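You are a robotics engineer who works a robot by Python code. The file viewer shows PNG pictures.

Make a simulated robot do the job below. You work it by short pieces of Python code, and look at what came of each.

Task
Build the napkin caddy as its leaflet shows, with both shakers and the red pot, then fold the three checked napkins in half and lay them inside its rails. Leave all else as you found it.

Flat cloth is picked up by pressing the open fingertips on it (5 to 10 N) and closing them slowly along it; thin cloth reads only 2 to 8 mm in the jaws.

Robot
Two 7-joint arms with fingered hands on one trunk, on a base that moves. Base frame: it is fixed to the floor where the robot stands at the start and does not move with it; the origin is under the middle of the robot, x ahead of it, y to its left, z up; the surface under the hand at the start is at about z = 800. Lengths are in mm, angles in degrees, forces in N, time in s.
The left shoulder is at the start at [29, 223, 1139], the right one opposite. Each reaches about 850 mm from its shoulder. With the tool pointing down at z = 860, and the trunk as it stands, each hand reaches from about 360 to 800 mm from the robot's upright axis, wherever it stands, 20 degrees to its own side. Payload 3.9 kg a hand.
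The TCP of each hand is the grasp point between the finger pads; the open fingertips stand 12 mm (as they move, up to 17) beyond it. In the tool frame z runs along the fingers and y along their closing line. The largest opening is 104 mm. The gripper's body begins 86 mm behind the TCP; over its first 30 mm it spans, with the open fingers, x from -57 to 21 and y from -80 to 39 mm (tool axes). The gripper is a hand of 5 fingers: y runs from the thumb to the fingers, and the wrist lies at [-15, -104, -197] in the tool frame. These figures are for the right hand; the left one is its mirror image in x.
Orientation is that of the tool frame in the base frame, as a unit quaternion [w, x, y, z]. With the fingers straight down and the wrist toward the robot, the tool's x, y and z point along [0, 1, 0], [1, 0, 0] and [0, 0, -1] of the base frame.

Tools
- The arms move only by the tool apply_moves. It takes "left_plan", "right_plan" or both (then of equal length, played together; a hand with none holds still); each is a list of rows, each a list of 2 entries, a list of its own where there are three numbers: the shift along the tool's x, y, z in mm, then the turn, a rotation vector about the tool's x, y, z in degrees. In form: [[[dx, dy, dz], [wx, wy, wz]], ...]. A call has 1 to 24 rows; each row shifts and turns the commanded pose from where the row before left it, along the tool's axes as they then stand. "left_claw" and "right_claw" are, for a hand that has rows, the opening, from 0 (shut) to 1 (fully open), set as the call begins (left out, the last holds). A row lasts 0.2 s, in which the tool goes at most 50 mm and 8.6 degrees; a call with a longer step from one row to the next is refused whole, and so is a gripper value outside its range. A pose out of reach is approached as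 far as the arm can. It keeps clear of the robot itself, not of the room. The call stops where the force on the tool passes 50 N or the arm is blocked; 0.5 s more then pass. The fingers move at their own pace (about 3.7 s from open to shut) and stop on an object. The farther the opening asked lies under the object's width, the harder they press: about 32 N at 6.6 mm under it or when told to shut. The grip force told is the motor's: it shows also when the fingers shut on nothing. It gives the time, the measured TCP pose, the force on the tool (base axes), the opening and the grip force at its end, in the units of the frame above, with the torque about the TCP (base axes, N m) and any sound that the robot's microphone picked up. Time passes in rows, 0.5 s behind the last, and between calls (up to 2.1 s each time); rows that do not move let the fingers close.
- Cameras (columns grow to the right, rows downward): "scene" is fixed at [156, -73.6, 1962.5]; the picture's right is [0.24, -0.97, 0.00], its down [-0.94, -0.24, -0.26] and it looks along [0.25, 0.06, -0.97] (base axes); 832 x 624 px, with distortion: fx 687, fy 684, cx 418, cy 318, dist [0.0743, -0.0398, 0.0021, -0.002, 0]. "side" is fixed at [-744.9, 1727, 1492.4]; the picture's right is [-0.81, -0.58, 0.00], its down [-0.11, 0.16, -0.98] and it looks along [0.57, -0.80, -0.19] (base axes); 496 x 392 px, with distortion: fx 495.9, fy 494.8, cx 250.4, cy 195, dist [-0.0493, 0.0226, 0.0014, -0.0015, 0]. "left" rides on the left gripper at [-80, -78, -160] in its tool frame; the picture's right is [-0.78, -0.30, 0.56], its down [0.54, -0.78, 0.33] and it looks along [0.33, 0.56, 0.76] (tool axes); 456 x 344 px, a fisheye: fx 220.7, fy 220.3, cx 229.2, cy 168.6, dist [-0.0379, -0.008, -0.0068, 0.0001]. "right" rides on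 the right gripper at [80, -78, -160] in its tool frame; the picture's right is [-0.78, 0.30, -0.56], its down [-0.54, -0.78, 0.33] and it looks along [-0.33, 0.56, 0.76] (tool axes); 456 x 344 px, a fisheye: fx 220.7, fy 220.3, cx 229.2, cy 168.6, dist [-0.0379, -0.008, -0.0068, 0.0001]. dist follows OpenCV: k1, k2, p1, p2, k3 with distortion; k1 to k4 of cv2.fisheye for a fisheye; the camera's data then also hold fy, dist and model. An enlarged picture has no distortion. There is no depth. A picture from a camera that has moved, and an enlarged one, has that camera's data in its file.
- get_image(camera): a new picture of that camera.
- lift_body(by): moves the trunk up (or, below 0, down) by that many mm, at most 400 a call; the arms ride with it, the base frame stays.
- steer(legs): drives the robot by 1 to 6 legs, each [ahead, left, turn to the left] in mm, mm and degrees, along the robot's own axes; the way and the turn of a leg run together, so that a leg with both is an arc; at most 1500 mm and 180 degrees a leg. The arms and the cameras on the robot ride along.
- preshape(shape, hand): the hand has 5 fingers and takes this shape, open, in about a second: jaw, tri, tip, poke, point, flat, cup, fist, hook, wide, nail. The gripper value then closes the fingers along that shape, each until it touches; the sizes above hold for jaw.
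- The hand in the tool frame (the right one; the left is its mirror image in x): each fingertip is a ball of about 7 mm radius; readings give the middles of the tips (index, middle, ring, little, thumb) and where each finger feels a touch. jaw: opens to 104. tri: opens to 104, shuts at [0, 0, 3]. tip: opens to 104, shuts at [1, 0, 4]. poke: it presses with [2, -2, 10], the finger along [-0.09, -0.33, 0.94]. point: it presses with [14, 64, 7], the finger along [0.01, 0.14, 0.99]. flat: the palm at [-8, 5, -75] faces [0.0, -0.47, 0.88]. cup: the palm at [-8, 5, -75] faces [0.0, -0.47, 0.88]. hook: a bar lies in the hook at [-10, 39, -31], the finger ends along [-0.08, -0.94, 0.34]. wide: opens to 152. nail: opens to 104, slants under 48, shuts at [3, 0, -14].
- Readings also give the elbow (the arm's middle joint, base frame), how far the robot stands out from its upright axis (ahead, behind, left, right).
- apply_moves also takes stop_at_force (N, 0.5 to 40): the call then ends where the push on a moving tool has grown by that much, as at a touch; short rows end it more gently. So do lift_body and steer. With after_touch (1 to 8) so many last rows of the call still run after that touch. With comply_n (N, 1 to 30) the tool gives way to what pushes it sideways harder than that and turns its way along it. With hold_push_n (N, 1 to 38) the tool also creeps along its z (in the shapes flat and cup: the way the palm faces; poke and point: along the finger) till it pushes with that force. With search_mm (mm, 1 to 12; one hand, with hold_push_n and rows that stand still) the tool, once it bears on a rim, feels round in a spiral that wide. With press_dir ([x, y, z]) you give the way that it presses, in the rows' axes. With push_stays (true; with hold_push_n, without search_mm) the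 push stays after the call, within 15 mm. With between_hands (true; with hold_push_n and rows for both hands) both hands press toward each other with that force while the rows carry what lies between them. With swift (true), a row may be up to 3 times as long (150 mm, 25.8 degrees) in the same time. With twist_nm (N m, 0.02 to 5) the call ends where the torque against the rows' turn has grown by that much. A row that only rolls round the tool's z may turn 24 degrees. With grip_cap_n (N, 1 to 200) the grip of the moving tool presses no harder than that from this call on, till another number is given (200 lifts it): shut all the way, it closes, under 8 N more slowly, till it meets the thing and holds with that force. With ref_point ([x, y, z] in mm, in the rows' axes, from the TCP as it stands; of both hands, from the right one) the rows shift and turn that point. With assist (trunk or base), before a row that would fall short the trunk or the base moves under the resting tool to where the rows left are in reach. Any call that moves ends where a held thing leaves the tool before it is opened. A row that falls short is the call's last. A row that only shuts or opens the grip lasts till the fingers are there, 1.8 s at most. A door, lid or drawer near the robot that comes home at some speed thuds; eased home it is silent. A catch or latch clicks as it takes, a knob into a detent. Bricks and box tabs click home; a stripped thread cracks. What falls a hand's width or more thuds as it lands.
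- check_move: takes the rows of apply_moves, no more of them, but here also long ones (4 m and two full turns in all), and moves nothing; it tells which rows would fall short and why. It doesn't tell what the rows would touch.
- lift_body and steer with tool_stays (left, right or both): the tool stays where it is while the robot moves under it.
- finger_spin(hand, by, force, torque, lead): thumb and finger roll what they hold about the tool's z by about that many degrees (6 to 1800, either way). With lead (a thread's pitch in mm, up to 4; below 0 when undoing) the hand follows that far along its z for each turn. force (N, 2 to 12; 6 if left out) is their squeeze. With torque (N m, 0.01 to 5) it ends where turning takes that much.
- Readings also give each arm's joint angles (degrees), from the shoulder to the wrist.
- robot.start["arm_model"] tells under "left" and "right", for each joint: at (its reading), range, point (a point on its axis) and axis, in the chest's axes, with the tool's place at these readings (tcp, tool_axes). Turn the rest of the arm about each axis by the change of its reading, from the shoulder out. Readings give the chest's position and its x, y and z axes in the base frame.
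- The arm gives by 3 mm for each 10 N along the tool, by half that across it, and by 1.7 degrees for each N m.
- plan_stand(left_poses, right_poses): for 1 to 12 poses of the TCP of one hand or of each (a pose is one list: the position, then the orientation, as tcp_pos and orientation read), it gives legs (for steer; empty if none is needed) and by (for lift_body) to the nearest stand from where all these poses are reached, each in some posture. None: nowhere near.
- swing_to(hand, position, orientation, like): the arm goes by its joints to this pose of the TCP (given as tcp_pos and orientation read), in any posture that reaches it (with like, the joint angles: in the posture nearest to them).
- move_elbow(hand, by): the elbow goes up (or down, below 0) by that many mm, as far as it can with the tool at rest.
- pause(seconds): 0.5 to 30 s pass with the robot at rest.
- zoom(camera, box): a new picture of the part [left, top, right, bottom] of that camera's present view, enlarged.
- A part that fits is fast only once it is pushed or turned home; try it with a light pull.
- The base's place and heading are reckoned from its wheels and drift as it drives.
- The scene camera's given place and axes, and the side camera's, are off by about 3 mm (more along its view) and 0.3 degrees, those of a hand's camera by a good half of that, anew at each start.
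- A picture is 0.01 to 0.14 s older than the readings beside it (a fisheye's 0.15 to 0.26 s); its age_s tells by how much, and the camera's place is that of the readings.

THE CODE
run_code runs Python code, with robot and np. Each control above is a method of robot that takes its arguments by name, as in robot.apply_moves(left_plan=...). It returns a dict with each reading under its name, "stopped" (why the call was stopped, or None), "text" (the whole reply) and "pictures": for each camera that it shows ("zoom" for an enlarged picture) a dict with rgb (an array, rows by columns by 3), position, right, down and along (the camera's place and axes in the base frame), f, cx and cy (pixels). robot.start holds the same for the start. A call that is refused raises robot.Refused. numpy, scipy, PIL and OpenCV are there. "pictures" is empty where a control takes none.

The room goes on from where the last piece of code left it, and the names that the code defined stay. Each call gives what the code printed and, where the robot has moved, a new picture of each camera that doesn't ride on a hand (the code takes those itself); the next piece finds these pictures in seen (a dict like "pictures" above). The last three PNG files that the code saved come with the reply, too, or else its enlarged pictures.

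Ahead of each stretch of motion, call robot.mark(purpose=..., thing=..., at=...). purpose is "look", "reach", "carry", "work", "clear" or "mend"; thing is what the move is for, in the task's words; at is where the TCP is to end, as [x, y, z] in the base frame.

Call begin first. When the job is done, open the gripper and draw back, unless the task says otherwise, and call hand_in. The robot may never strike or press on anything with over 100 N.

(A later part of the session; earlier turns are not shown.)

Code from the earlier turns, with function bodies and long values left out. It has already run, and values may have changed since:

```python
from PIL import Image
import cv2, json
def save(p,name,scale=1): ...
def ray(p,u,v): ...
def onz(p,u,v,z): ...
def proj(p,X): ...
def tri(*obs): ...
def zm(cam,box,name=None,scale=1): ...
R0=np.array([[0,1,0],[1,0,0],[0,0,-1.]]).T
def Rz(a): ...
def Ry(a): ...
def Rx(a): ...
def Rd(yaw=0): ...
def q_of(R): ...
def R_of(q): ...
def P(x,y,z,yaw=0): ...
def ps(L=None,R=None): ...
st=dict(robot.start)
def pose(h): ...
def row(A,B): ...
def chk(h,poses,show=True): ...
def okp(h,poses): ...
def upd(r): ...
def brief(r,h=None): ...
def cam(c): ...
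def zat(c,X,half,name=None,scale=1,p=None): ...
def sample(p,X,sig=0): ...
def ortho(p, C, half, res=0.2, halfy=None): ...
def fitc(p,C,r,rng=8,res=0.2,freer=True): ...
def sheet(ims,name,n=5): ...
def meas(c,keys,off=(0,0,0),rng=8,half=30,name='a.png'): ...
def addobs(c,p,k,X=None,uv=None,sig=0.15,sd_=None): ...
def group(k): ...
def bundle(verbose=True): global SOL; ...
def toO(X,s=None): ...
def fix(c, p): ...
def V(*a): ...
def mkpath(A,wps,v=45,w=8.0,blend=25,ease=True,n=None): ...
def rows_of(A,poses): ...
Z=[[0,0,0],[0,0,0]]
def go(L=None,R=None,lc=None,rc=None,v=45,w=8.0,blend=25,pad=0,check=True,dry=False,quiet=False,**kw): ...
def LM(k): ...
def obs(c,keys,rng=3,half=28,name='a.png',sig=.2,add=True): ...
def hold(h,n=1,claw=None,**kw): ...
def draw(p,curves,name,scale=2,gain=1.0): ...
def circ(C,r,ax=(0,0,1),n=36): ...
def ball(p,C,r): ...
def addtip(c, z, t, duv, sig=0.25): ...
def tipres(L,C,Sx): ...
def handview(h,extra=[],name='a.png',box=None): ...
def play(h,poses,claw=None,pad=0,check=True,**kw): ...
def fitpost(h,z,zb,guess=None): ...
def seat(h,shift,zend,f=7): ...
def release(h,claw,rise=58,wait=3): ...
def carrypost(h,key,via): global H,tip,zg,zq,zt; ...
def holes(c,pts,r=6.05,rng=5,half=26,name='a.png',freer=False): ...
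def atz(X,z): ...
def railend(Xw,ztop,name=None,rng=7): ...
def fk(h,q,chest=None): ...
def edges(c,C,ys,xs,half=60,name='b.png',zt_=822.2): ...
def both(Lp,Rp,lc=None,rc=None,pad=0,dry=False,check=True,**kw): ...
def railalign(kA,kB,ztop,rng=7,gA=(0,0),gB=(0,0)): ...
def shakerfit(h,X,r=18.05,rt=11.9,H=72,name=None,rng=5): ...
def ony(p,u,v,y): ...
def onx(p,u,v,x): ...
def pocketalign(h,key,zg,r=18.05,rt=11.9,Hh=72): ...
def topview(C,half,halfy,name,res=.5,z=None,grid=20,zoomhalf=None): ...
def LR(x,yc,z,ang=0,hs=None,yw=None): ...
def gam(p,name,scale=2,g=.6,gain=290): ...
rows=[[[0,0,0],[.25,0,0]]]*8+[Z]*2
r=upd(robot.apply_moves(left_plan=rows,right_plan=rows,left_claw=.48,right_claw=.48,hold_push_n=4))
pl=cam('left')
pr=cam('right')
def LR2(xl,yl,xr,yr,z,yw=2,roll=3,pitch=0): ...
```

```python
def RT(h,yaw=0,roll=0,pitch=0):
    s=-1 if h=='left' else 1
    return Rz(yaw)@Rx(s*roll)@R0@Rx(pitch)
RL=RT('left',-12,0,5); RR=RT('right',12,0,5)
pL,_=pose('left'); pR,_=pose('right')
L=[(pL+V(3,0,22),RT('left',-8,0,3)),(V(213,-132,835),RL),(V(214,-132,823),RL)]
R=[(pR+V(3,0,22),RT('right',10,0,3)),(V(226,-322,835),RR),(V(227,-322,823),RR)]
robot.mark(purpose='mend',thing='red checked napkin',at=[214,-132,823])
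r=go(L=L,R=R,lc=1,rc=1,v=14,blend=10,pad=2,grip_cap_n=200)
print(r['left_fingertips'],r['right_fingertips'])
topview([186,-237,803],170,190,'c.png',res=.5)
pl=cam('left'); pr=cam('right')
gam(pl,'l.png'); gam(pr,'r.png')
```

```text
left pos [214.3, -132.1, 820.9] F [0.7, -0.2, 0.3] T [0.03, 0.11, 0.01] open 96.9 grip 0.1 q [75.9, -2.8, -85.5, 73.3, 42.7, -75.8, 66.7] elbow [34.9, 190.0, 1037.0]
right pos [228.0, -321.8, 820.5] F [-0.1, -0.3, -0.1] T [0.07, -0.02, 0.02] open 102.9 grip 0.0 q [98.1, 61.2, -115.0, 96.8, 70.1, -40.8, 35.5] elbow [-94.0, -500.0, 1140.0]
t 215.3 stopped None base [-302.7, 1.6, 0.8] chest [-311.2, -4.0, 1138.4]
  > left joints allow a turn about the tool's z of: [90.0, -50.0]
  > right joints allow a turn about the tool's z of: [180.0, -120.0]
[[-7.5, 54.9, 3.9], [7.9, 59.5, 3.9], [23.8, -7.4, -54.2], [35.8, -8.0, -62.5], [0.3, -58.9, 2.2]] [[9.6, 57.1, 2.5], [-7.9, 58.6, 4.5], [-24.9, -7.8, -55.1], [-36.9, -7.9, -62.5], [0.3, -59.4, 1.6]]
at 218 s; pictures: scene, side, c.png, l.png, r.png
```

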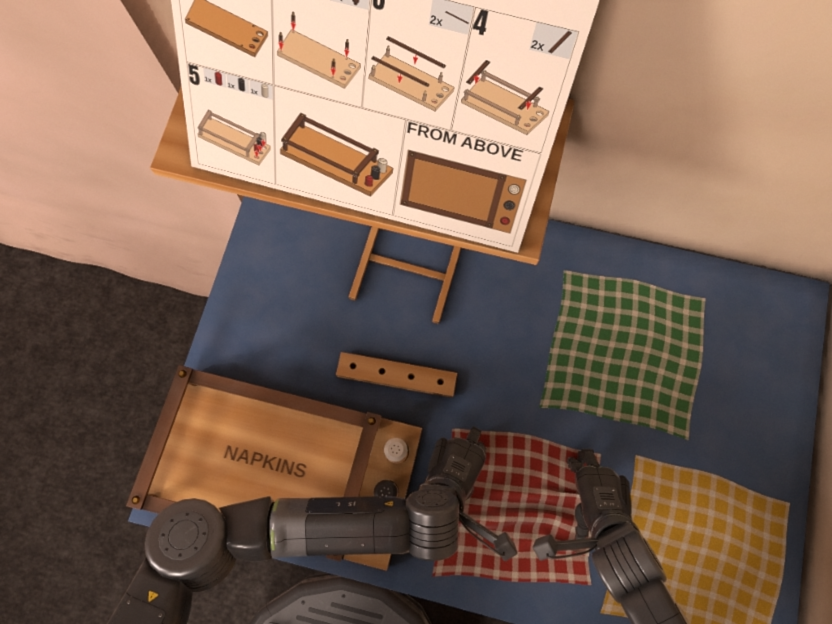

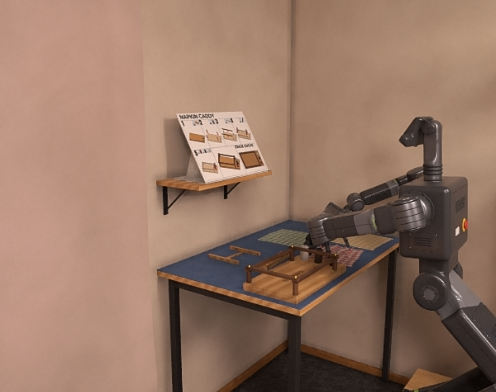

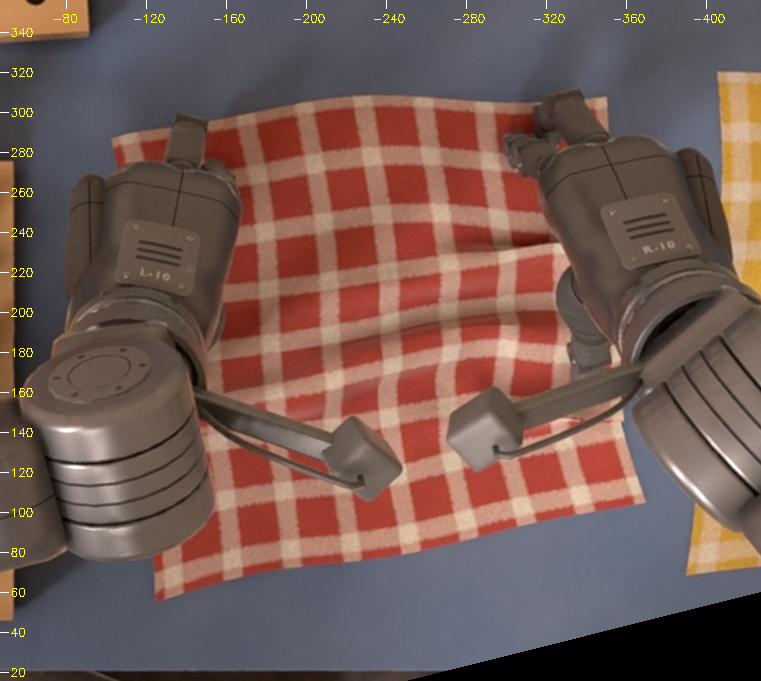

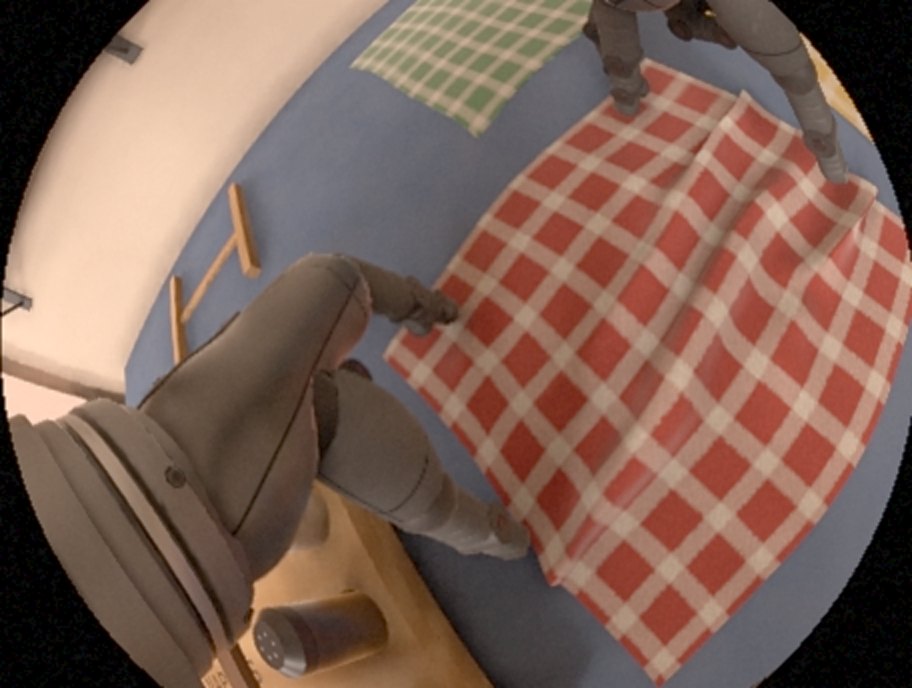

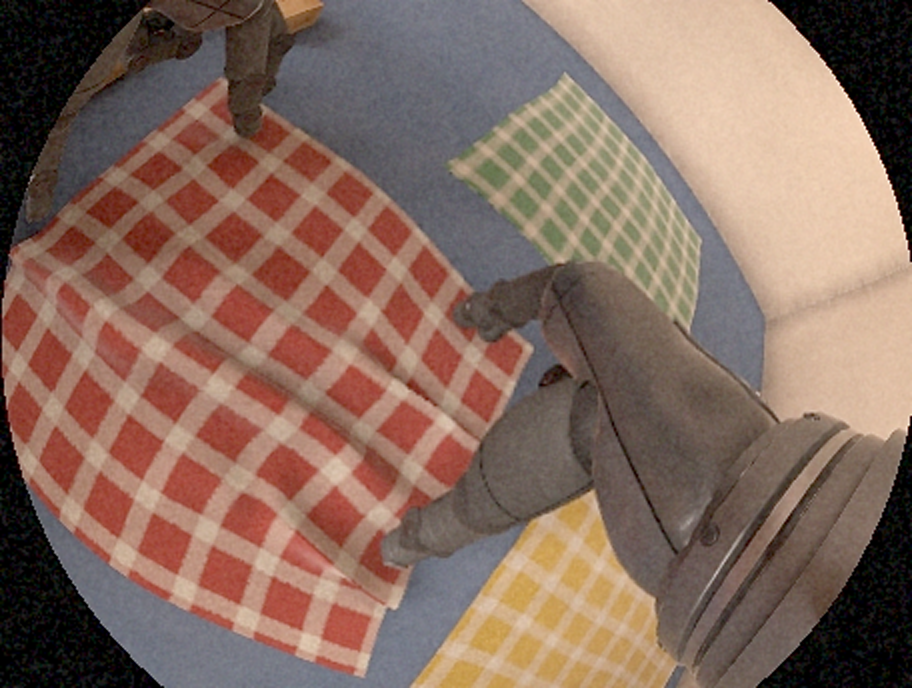

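```python
pL,RL_=pose('left'); pR,RR_=pose('right')
fr=[0,0,0,0,.08,.24,.42,.6,.78,.93,1,1]
Lp=[(pL+V(58*f,0,0),RL_) for f in fr]; Rp=[(pR+V(47*f,0,0),RR_) for f in fr]
robot.mark(purpose='mend',thing='red checked napkin',at=[272,-132,818])
r=both(Lp,Rp,pad=1,hold_push_n=5)
topview([226,-237,803],170,190,'c.png',res=.5)
pl=cam('left'); pr=cam('right')
gam(pl,'l.png'); gam(pr,'r.png')
```

```text
left pos [270.8, -134.1, 817.0] F [-2.0, -0.4, 5.6] T [-0.01, -0.21, -0.03] open 97.1 grip 0.0 q [76.6, -8.1, -83.2, 55.5, 44.7, -67.9, 55.8] elbow [32.0, 159.0, 1042.0]
right pos [274.0, -322.7, 817.6] F [-4.1, -0.8, 5.8] T [0.09, -0.38, -0.01] open 102.9 grip 0.0 q [95.3, 54.5, -112.7, 84.8, 77.0, -38.9, 28.1] elbow [-62.0, -478.0, 1133.0]
t 222.7 stopped None base [-302.7, 1.6, 0.8] chest [-313.4, -3.6, 1138.5]
  > left joints allow a turn about the tool's z of: [60.0, -30.0]
  > right joints allow a turn about the tool's z of: [140.0, -80.0]
[[-7.6, 56.9, 4.0], [9.5, 62.3, 4.7], [23.8, -7.4, -54.2], [35.8, -8.0, -62.5], [0.3, -58.9, 2.2]] [[9.6, 57.1, 2.5], [-8.8, 60.4, 3.9], [-24.9, -7.8, -55.1], [-36.9, -7.9, -62.5], [0.3, -59.4, 1.6]]
at 226 s; pictures: scene, side, c.png, l.png, r.png
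```

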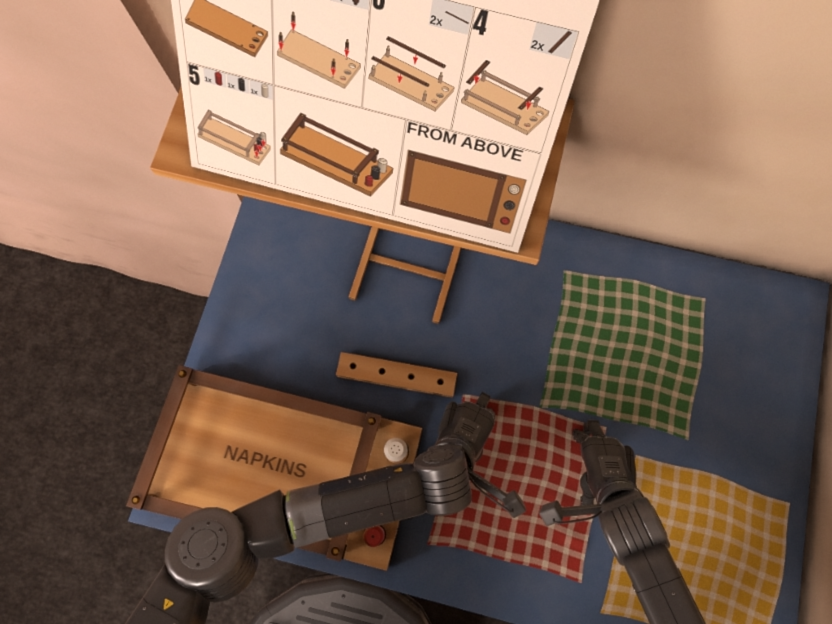

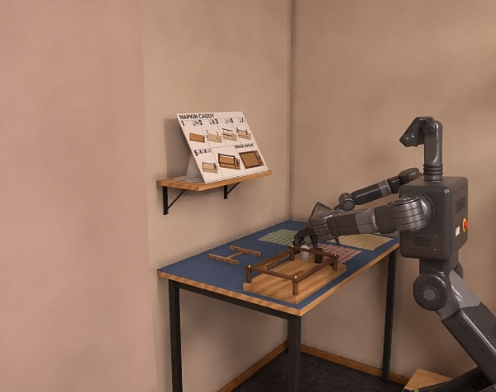

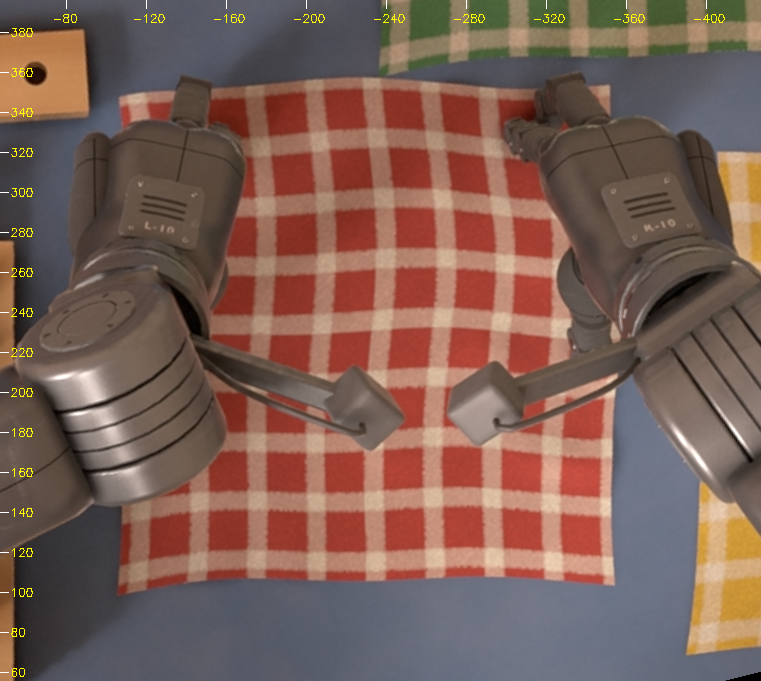

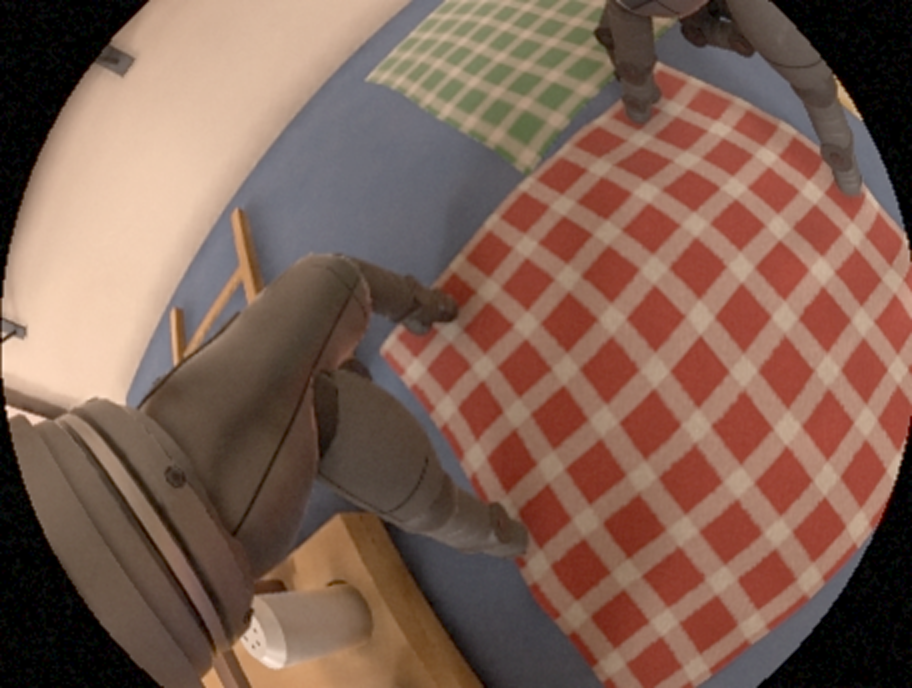

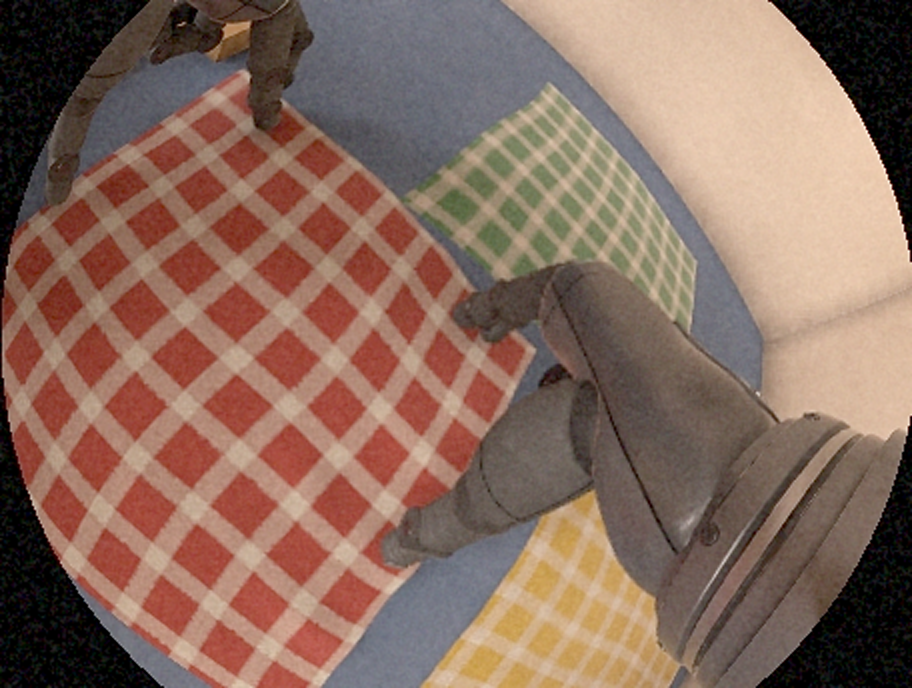

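```python
pL,RL_=pose('left'); pR,RR_=pose('right')
RL=RT('left',-3+.7,1,0); RR=RT('right',3+.7,1,0)
L=[(pL+V(-1,0,12),RL_),(V(228,-126,828),RL),(V(224,-126,818),RL)]
R=[(pR+V(-1,0,12),RR_),(V(231,-332,828),RR),(V(227,-332,818),RR)]
robot.mark(purpose='reach',thing='red checked napkin',at=[224,-126,814])
# first rise with the fingers as they are, so that they do not drag the cloth
r=go(L=L,R=R,lc=.73,rc=.73,v=14,blend=6,pad=1)
print(r['left_fingertips'],r['right_fingertips'])
def orth(c,p,C,half,halfy,name,res=.5,grid=20,marks=()):
    pf=fix(c,p);C=np.array(C,float)
    im=np.clip((ortho(pf,C,half,res,halfy)/255)**.7*275,0,255).astype('uint8').copy()
    for x in np.arange(np.ceil((C[0]-half)/grid)*grid,C[0]+half,grid):
        i=int(round((C[0]+half-x)/res));cv2.line(im,(0,i),(8,i),(255,255,255));cv2.putText(im,str(int(x)),(10,i+4),0,.38,(255,255,0))
    for y in np.arange(np.ceil((C[1]-halfy)/(2*grid))*2*grid,C[1]+halfy,2*grid):
        j=int(round((C[1]+halfy-y)/res));cv2.line(im,(j,0),(j,8),(255,255,255));cv2.putText(im,str(int(y)),(j-14,22),0,.38,(255,255,0))
    for m in marks: cv2.circle(im,(int((C[1]+halfy-m[1])/res),int((C[0]+half-m[0])/res)),4,(0,255,255),1)
    if name: Image.fromarray(im).save(name)
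    return im
def tips(h):
    p,R_=pose(h); return [p+R_@np.array(t) for t in np.array(st[h+'_fingertips'])[[0,1,4]]]
print(np.round(tips('left'),1),np.round(tips('right'),1))
topview([226,-237,803],170,190,'c.png',res=.5)
pl=cam('left'); pr=cam('right')
orth('left',pl,[226,-230,802],150,170,'l.png',marks=tips('left')+tips('right'))
orth('right',pr,[226,-230,802],150,170,'r.png',marks=tips('left')+tips('right'))
```

```text
left pos [225.1, -124.8, 815.8] F [0.6, 0.1, 0.4] T [-0.01, 0.1, -0.01] open 74.2 grip 0.0 q [77.0, -3.0, -90.0, 74.5, 37.4, -77.7, 80.8] elbow [36.0, 189.0, 1040.0]
right pos [227.2, -331.9, 814.8] F [-0.2, -0.3, 0.0] T [0.07, -0.03, 0.02] open 75.4 grip 0.1 q [94.6, 64.2, -112.7, 100.5, 56.4, -40.6, 52.2] elbow [-108.0, -509.0, 1130.0]
t 228.7 stopped None base [-302.7, 1.6, 0.8] chest [-311.1, -4.2, 1138.0]
  > left joints allow a turn about the tool's z of: [110.0, -50.0]
  > right joints allow a turn about the tool's z of: [160.0, -10.0]
[[-9.1, 45.3, 4.0], [9.9, 44.6, 3.2], [24.1, -7.0, -55.6], [37.3, -8.2, -62.3], [-0.3, -45.5, 3.3]] [[7.4, 45.0, 3.3], [-8.6, 45.5, 4.5], [-24.9, -7.8, -55.1], [-36.9, -7.9, -62.5], [0.2, -45.6, 3.2]]
[[ 270.  -135.5  811.6]
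 [ 270.  -116.5  812.1]
 [ 179.6 -123.6  812.9]] [[ 271.6 -321.6  810.8]
 [ 273.1 -337.5  809.3]
 [ 181.6 -334.6  812.4]]
at 229 s; pictures: scene, side, c.png, l.png, r.png
```

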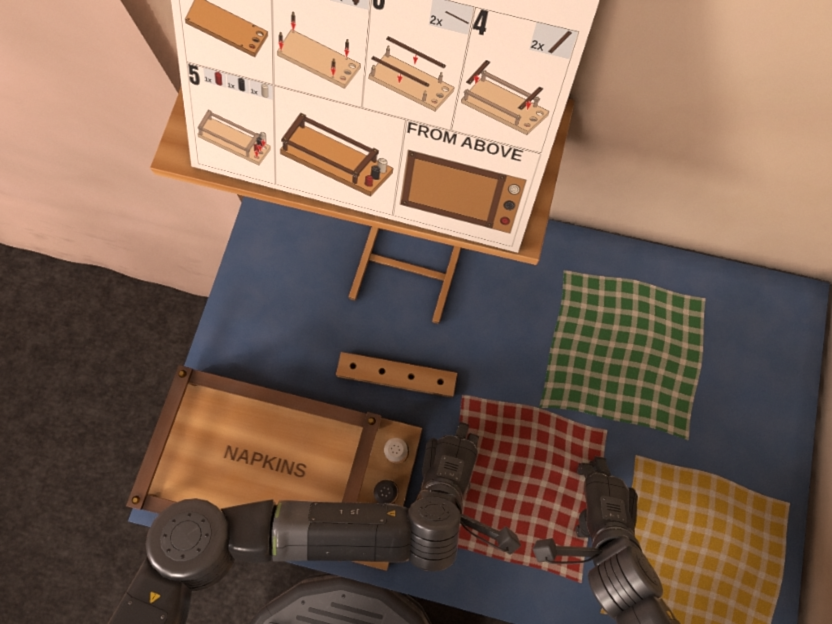

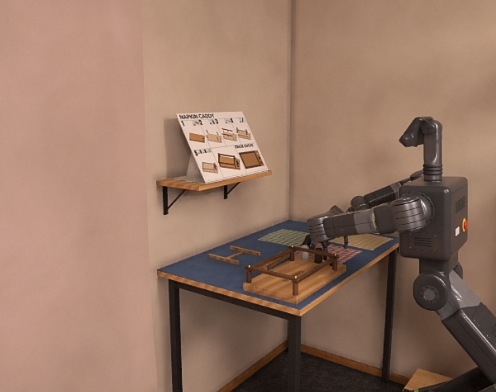

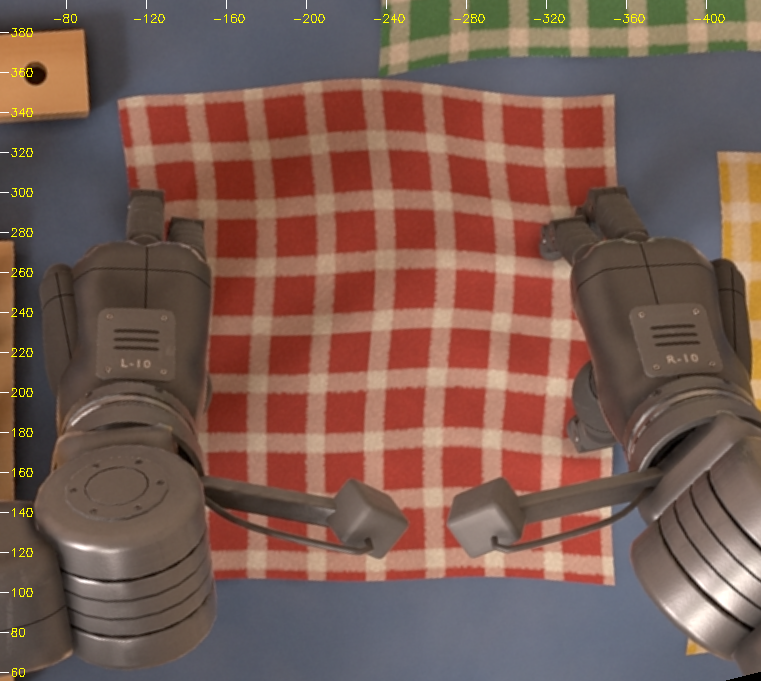

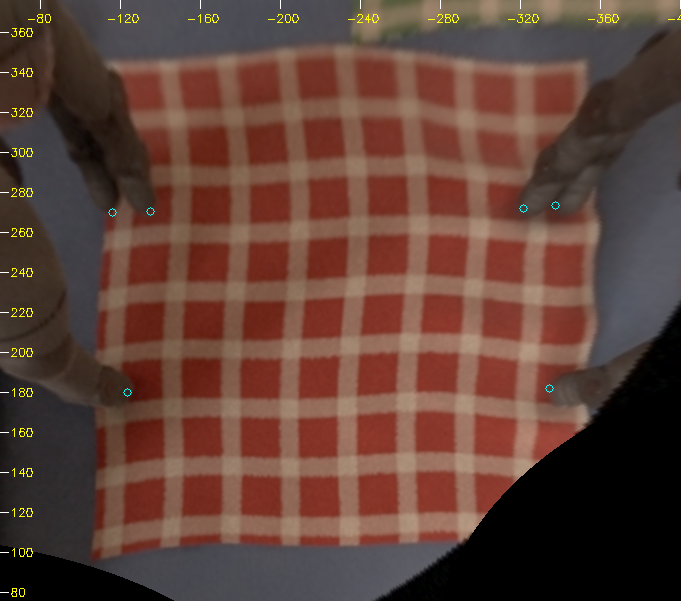

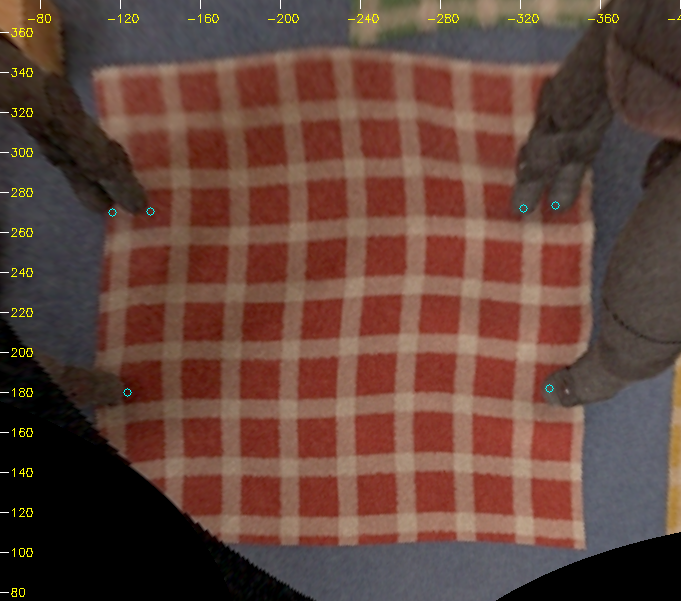

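```python
pL,RL_=pose('left'); pR,RR_=pose('right')
robot.mark(purpose='reach',thing='red checked napkin',at=[224.5,-129,813])
r=both([(pL+V(-.5,-4,0),RL_)],[(pR+V(-2,-1,0),RR_)],pad=5,hold_push_n=5.5)
r=upd(robot.apply_moves(left_plan=[Z]*8,right_plan=[Z]*8,left_claw=.33,right_claw=.33,hold_push_n=5.5));brief(r)
print(np.round(tips('left'),1),np.round(tips('right'),1))
topview([226,-237,803],170,190,'c.png',res=.5)
pl=cam('left'); pr=cam('right')
gam(pl,'l.png'); gam(pr,'r.png')
```

```text
left pos [225.0, -128.8, 812.0] F [0.0, 1.4, 5.9] T [0.04, -0.17, 0.06] open 73.9 grip 0.1 q [76.4, -3.9, -90.3, 73.3, 36.5, -77.1, 81.0] elbow [35.0, 183.0, 1038.0]
right pos [226.4, -332.2, 813.1] F [-0.2, -0.7, 5.9] T [0.06, -0.32, 0.02] open 75.1 grip 0.0 q [93.9, 64.4, -112.6, 100.6, 55.0, -39.9, 53.0] elbow [-109.0, -510.0, 1128.0]
t 230.0 stopped None base [-302.7, 1.7, 0.8] chest [-312.6, -3.4, 1138.1]
  > left joints allow a turn about the tool's z of: [110.0, -40.0]
  > right joints allow a turn about the tool's z of: [160.0, -10.0]
[[-9.1, 45.3, 4.0], [9.1, 45.3, 3.1], [24.1, -7.0, -55.6], [37.3, -8.2, -62.3], [-0.3, -45.5, 3.3]] [[7.4, 45.0, 3.3], [-8.6, 45.5, 4.5], [-24.9, -7.8, -55.1], [-36.9, -7.9, -62.5], [0.2, -45.6, 3.2]]
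left pos [223.9, -129.5, 811.9] F [-1.6, 0.2, 6.2] T [0.0, 0.04, -0.02] open 31.6 grip 0.0 q [76.4, -3.8, -90.1, 73.3, 36.9, -77.1, 80.8] elbow [35.0, 184.0, 1037.9]
right pos [226.1, -332.6, 812.6] F [0.2, 0.3, 3.3] T [0.08, -0.05, 0.02] open 14.2 grip 8.6 q [93.9, 64.4, -112.5, 100.4, 55.7, -39.9, 52.5] elbow [-109.0, -510.0, 1128.0]
t 231.9 stopped stopped in row 1 (left hand): the held thing left the tool; the commanded pose is now the measured one base [-302.8, 1.6, 0.8] chest [-312.4, -3.7, 1138.1]
  > left joints allow a turn about the tool's z of: [110.0, -40.0]
  > right joints allow a turn about the tool's z of: [160.0, -10.0]
  > stopped in row 1 (left hand): the held thing left the tool; the commanded pose is now the measured one
[[ 246.1 -137.8  808. ]
 [ 247.8 -121.4  808.4]
 [ 200.9 -128.6  809.9]] [[ 234.  -324.3  809.4]
 [ 242.3 -340.4  810.1]
 [ 222.4 -331.4  813.3]]
at 232 s; pictures: scene, side, c.png, l.png, r.png
```

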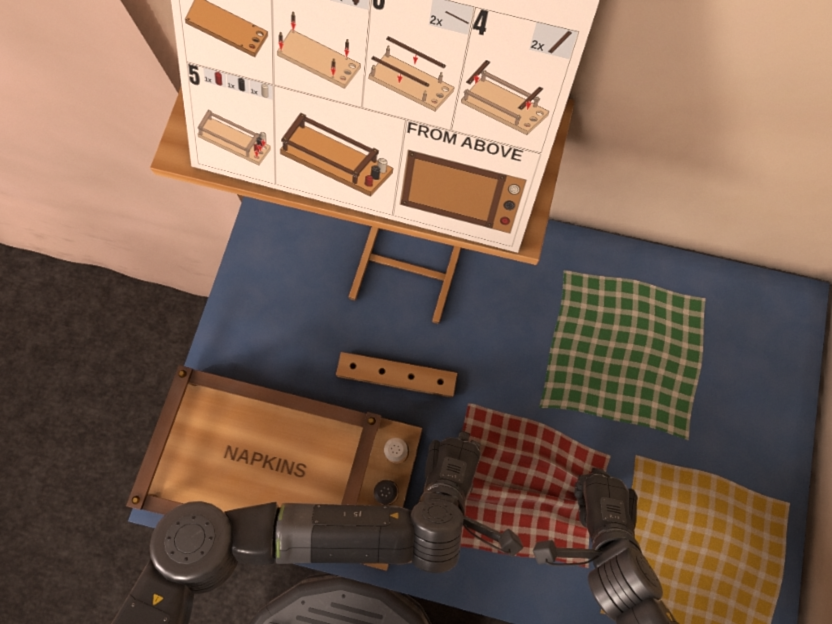

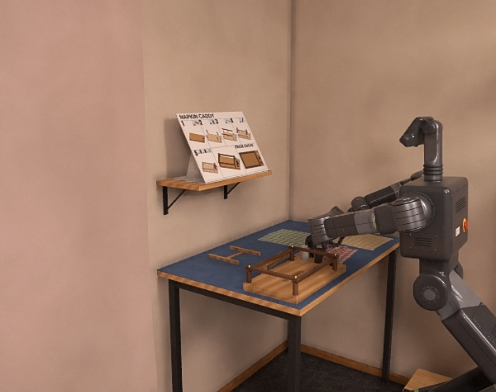

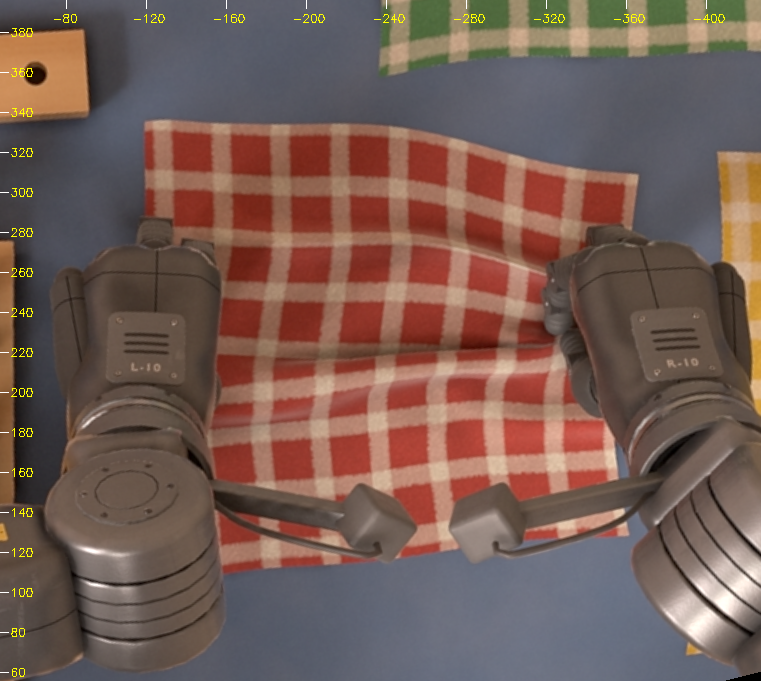

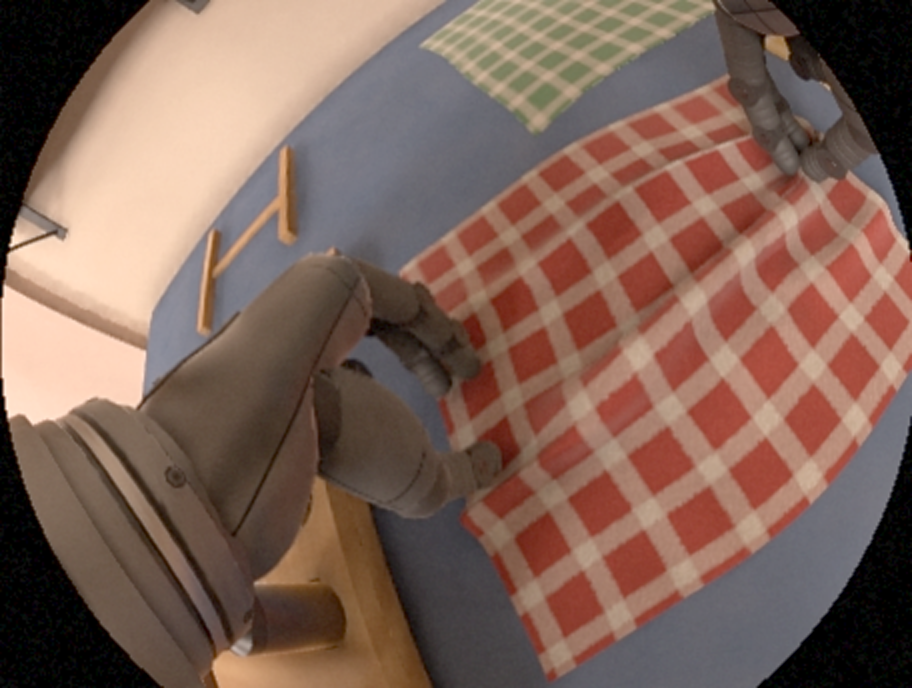

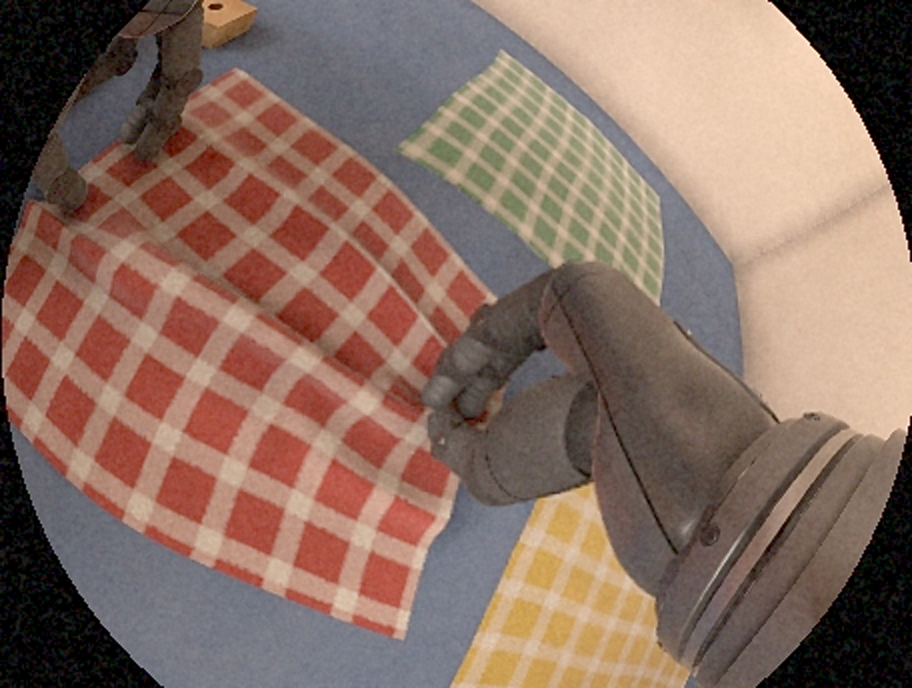

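```python
print(r['text'])
a=robot.zoom(camera='left',box=[175,140,295,290])['pictures']['zoom']; 
b=robot.zoom(camera='right',box=[165,130,285,280])['pictures']['zoom']
c=robot.zoom(camera='left',box=[340,30,450,140])['pictures']['zoom']
d=robot.zoom(camera='right',box=[0,30,110,140])['pictures']['zoom']
def g_(p,h=600):
    im=np.clip((p['rgb']/255)**.7*285,0,255).astype('uint8');return cv2.resize(im,(int(im.shape[1]*h/im.shape[0]),h),interpolation=cv2.INTER_CUBIC)
Image.fromarray(np.hstack([g_(a),g_(d)])).save('l.png');Image.fromarray(np.hstack([g_(b),g_(c)])).save('r.png')
i1=orth('left',cam('left'),[226,-230,802],150,170,None,marks=tips('left')+tips('right'))
i2=orth('right',cam('right'),[226,-230,802],150,170,None,marks=tips('left')+tips('right'))
Image.fromarray(np.hstack([i1,i2])).save('c.png')
```

```text
time: 231.9
left_tcp_pos: [223.9, -129.5, 811.9]
left_orientation: [0.003, 0.72, 0.694, -0.008]
left_wrist_force: [-1.6, 0.2, 6.2]
left_wrist_torque: [0.0, 0.04, -0.02]
left_opening: 31.6
left_gripper_force: 0.0
left_shape: tri
left_fingertips: [[-7.4, 22.5, 3.9], [9.0, 23.6, 3.2], [25.5, -6.6, -56.5], [36.3, -7.9, -61.9], [0.1, -23.0, 2.2]]
left_joint angles: [76.4, -3.8, -90.1, 73.3, 36.9, -77.1, 80.8]
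left_elbow: [35.0, 184.0, 1037.9]
right_tcp_pos: [226.1, -332.6, 812.6]
right_orientation: [-0.01, 0.684, 0.73, 0.002]
right_wrist_force: [0.2, 0.3, 3.3]
right_wrist_torque: [0.08, -0.05, 0.02]
right_opening: 14.2
right_gripper_force: 8.6
right_shape: tri
right_fingertips: [[7.7, 8.5, 3.2], [-8.9, 15.7, 2.2], [-24.8, -5.6, -64.3], [-37.1, -5.7, -69.7], [1.4, -3.6, -0.6]]
right_joint angles: [93.9, 64.4, -112.5, 100.4, 55.7, -39.9, 52.5]
right_elbow: [-109.0, -510.0, 1128.0]
left joints allow a turn about the tool's z of: [110.0, -40.0]
right joints allow a turn about the tool's z of: [160.0, -10.0]
trunk travel left (down, up): [-253.0, 138.0]
robot x, y, heading: [-302.8, 1.6, 0.8]
stands out: [590.0, 390.0, 280.0, 580.0]
chest position: [-312.4, -3.7, 1138.1]
chest axes: [[0.9974, 0.0115, -0.0705], [-0.0114, 0.9999, 0.0019], [0.0705, -0.001, 0.9975]]
stopped in row 1 (left hand): the held thing left the tool; the commanded pose is now the measured one
at 232 s; pictures: l.png, r.png, c.png
```

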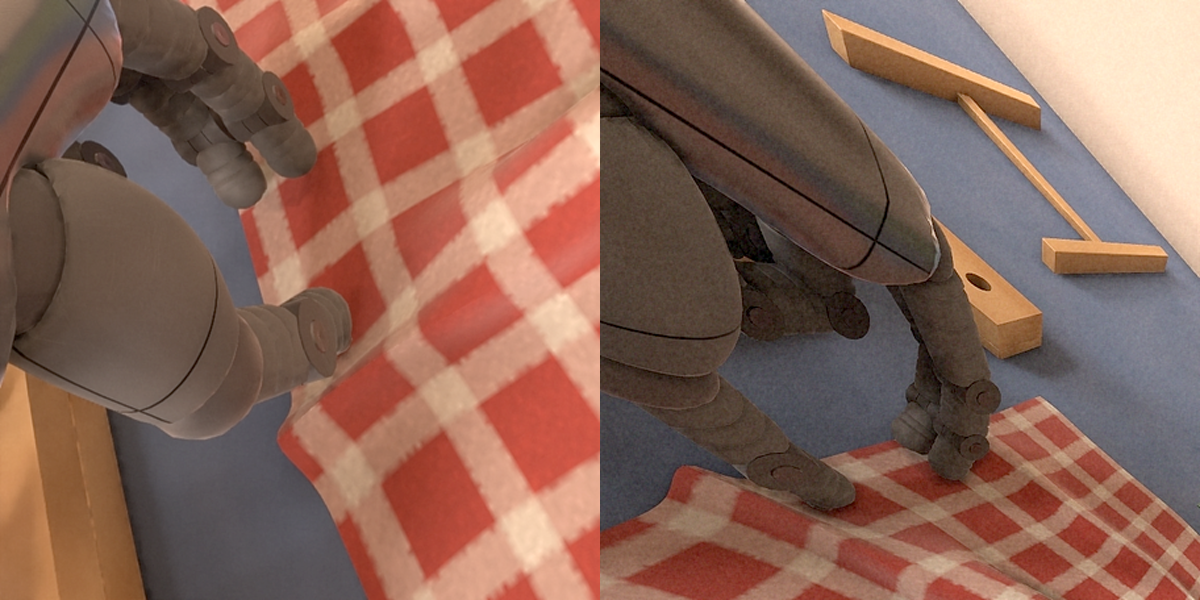

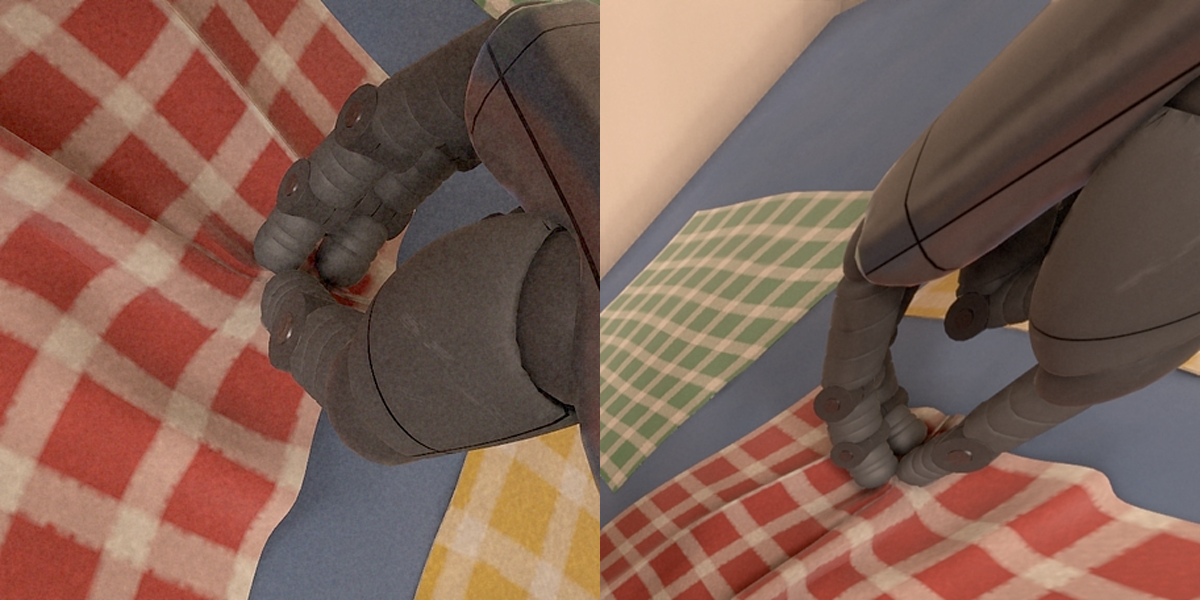

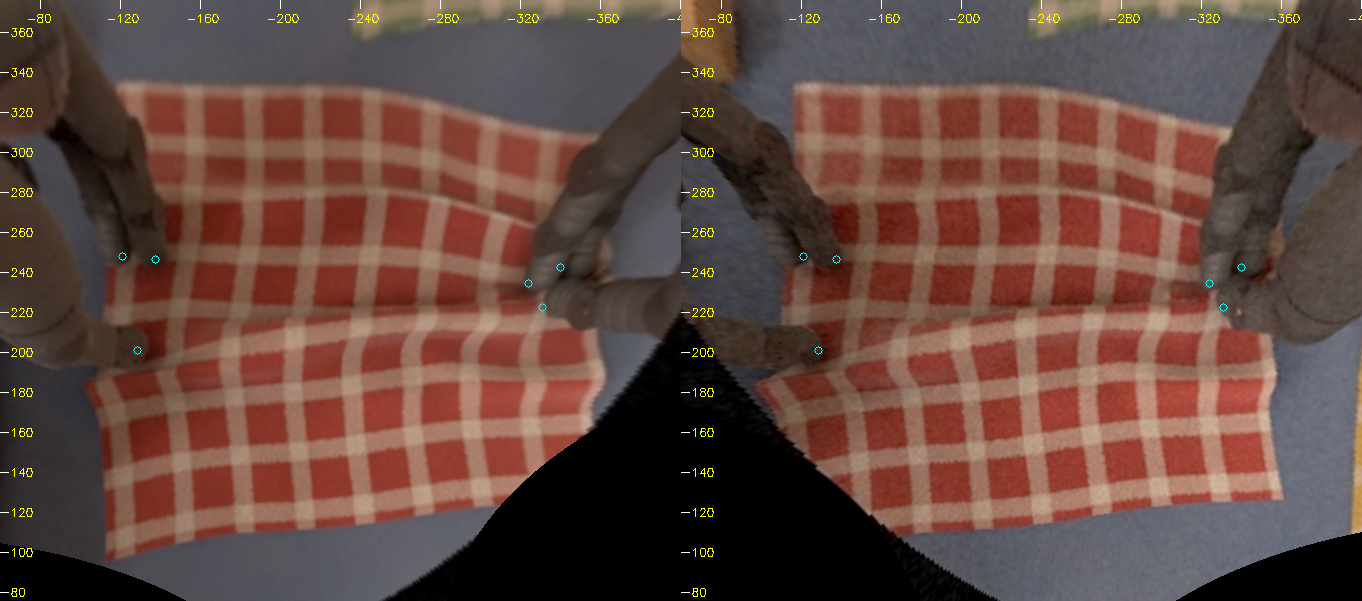

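```python
robot.mark(purpose='mend',thing='red checked napkin',at=[226,-333,840])
r=hold('right',2,claw=0)
pL,RL_=pose('left'); pR,RR_=pose('right')
r=both([(pL+V(0,0,z),RL_) for z in (8,18,26,30)],[(pR+V(0,0,z),RR_) for z in (6,14,22,28)],lc=.6,pad=2)
def views(C=(226,-230,802)):
    pl=cam('left'); pr=cam('right')
    Image.fromarray(np.hstack([g_(pl,600),g_(pr,600)])).save('l.png')
    i1=orth('left',pl,C,150,170,None,marks=tips('left')+tips('right'))
    i2=orth('right',pr,C,150,170,None,marks=tips('left')+tips('right'))
    Image.fromarray(np.hstack([i1,i2])).save('c.png')
def pinchzoom():
    out=[]
    for c,h in (('left','left'),('right','left'),('right','right'),('left','right')):
        hw=55 if c==h else 45
        p=cam(c);u,v=proj(p,pose(h)[0]) if False else (None,None)
        out.append(g_(zat(c,pose(h)[0],hw),450))
    Image.fromarray(np.vstack([np.hstack([cv2.resize(o,(520,450)) for o in out[:2]]),np.hstack([cv2.resize(o,(520,450)) for o in out[2:]])])).save('r.png')
views()
try: pinchzoom()
except Exception as e: print('zoom',e)
```

```text
right pos [225.7, -333.0, 811.0] F [-0.1, -0.1, 0.4] T [0.06, -0.04, 0.02] open 3.5 grip 31.4 q [93.8, 64.4, -112.6, 100.3, 55.6, -39.8, 52.5] elbow [-109.0, -510.0, 1127.0]
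t 233.2 stopped None base [-302.7, 1.6, 0.8] chest [-312.1, -3.7, 1138.0]
  > right joints allow a turn about the tool's z of: [160.0, -10.0]
[[8.1, 0.6, 1.6], [-10.4, 6.3, -0.1], [-25.0, -4.3, -65.2], [-36.9, -6.2, -71.1], [0.0, 7.6, -5.1]]
left pos [224.3, -129.6, 833.9] F [0.4, -0.2, 0.5] T [0.03, 0.1, 0.01] open 63.5 grip 0.1 q [78.1, -3.5, -88.4, 74.9, 38.2, -79.5, 80.0] elbow [38.0, 185.0, 1047.0]
right pos [225.7, -333.3, 831.2] F [-0.3, -0.3, -0.3] T [0.09, -0.07, 0.01] open 0.0 grip 0.1 q [95.9, 65.6, -111.6, 101.9, 58.2, -42.2, 50.4] elbow [-115.0, -513.0, 1134.0]
t 234.3 stopped stopped in row 3 (right hand): the held thing left the tool; the commanded pose is now the measured one base [-302.7, 1.6, 0.8] chest [-311.5, -4.1, 1138.1]
  > left joints allow a turn about the tool's z of: [110.0, -50.0]
  > right joints allow a turn about the tool's z of: [150.0, -20.0]
  > stopped in row 3 (right hand): the held thing left the tool; the commanded pose is now the measured one
[[-8.9, 39.0, 4.5], [9.5, 39.2, 4.2], [25.5, -6.6, -56.5], [37.2, -7.4, -62.9], [-0.1, -39.4, 2.9]] [[9.0, 3.8, 5.8], [-10.1, 5.8, 3.1], [-24.7, -7.3, -58.5], [-36.0, -8.1, -64.6], [0.3, 5.0, 0.7]]
at 234 s; pictures: scene, side, l.png, c.png, r.png
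```

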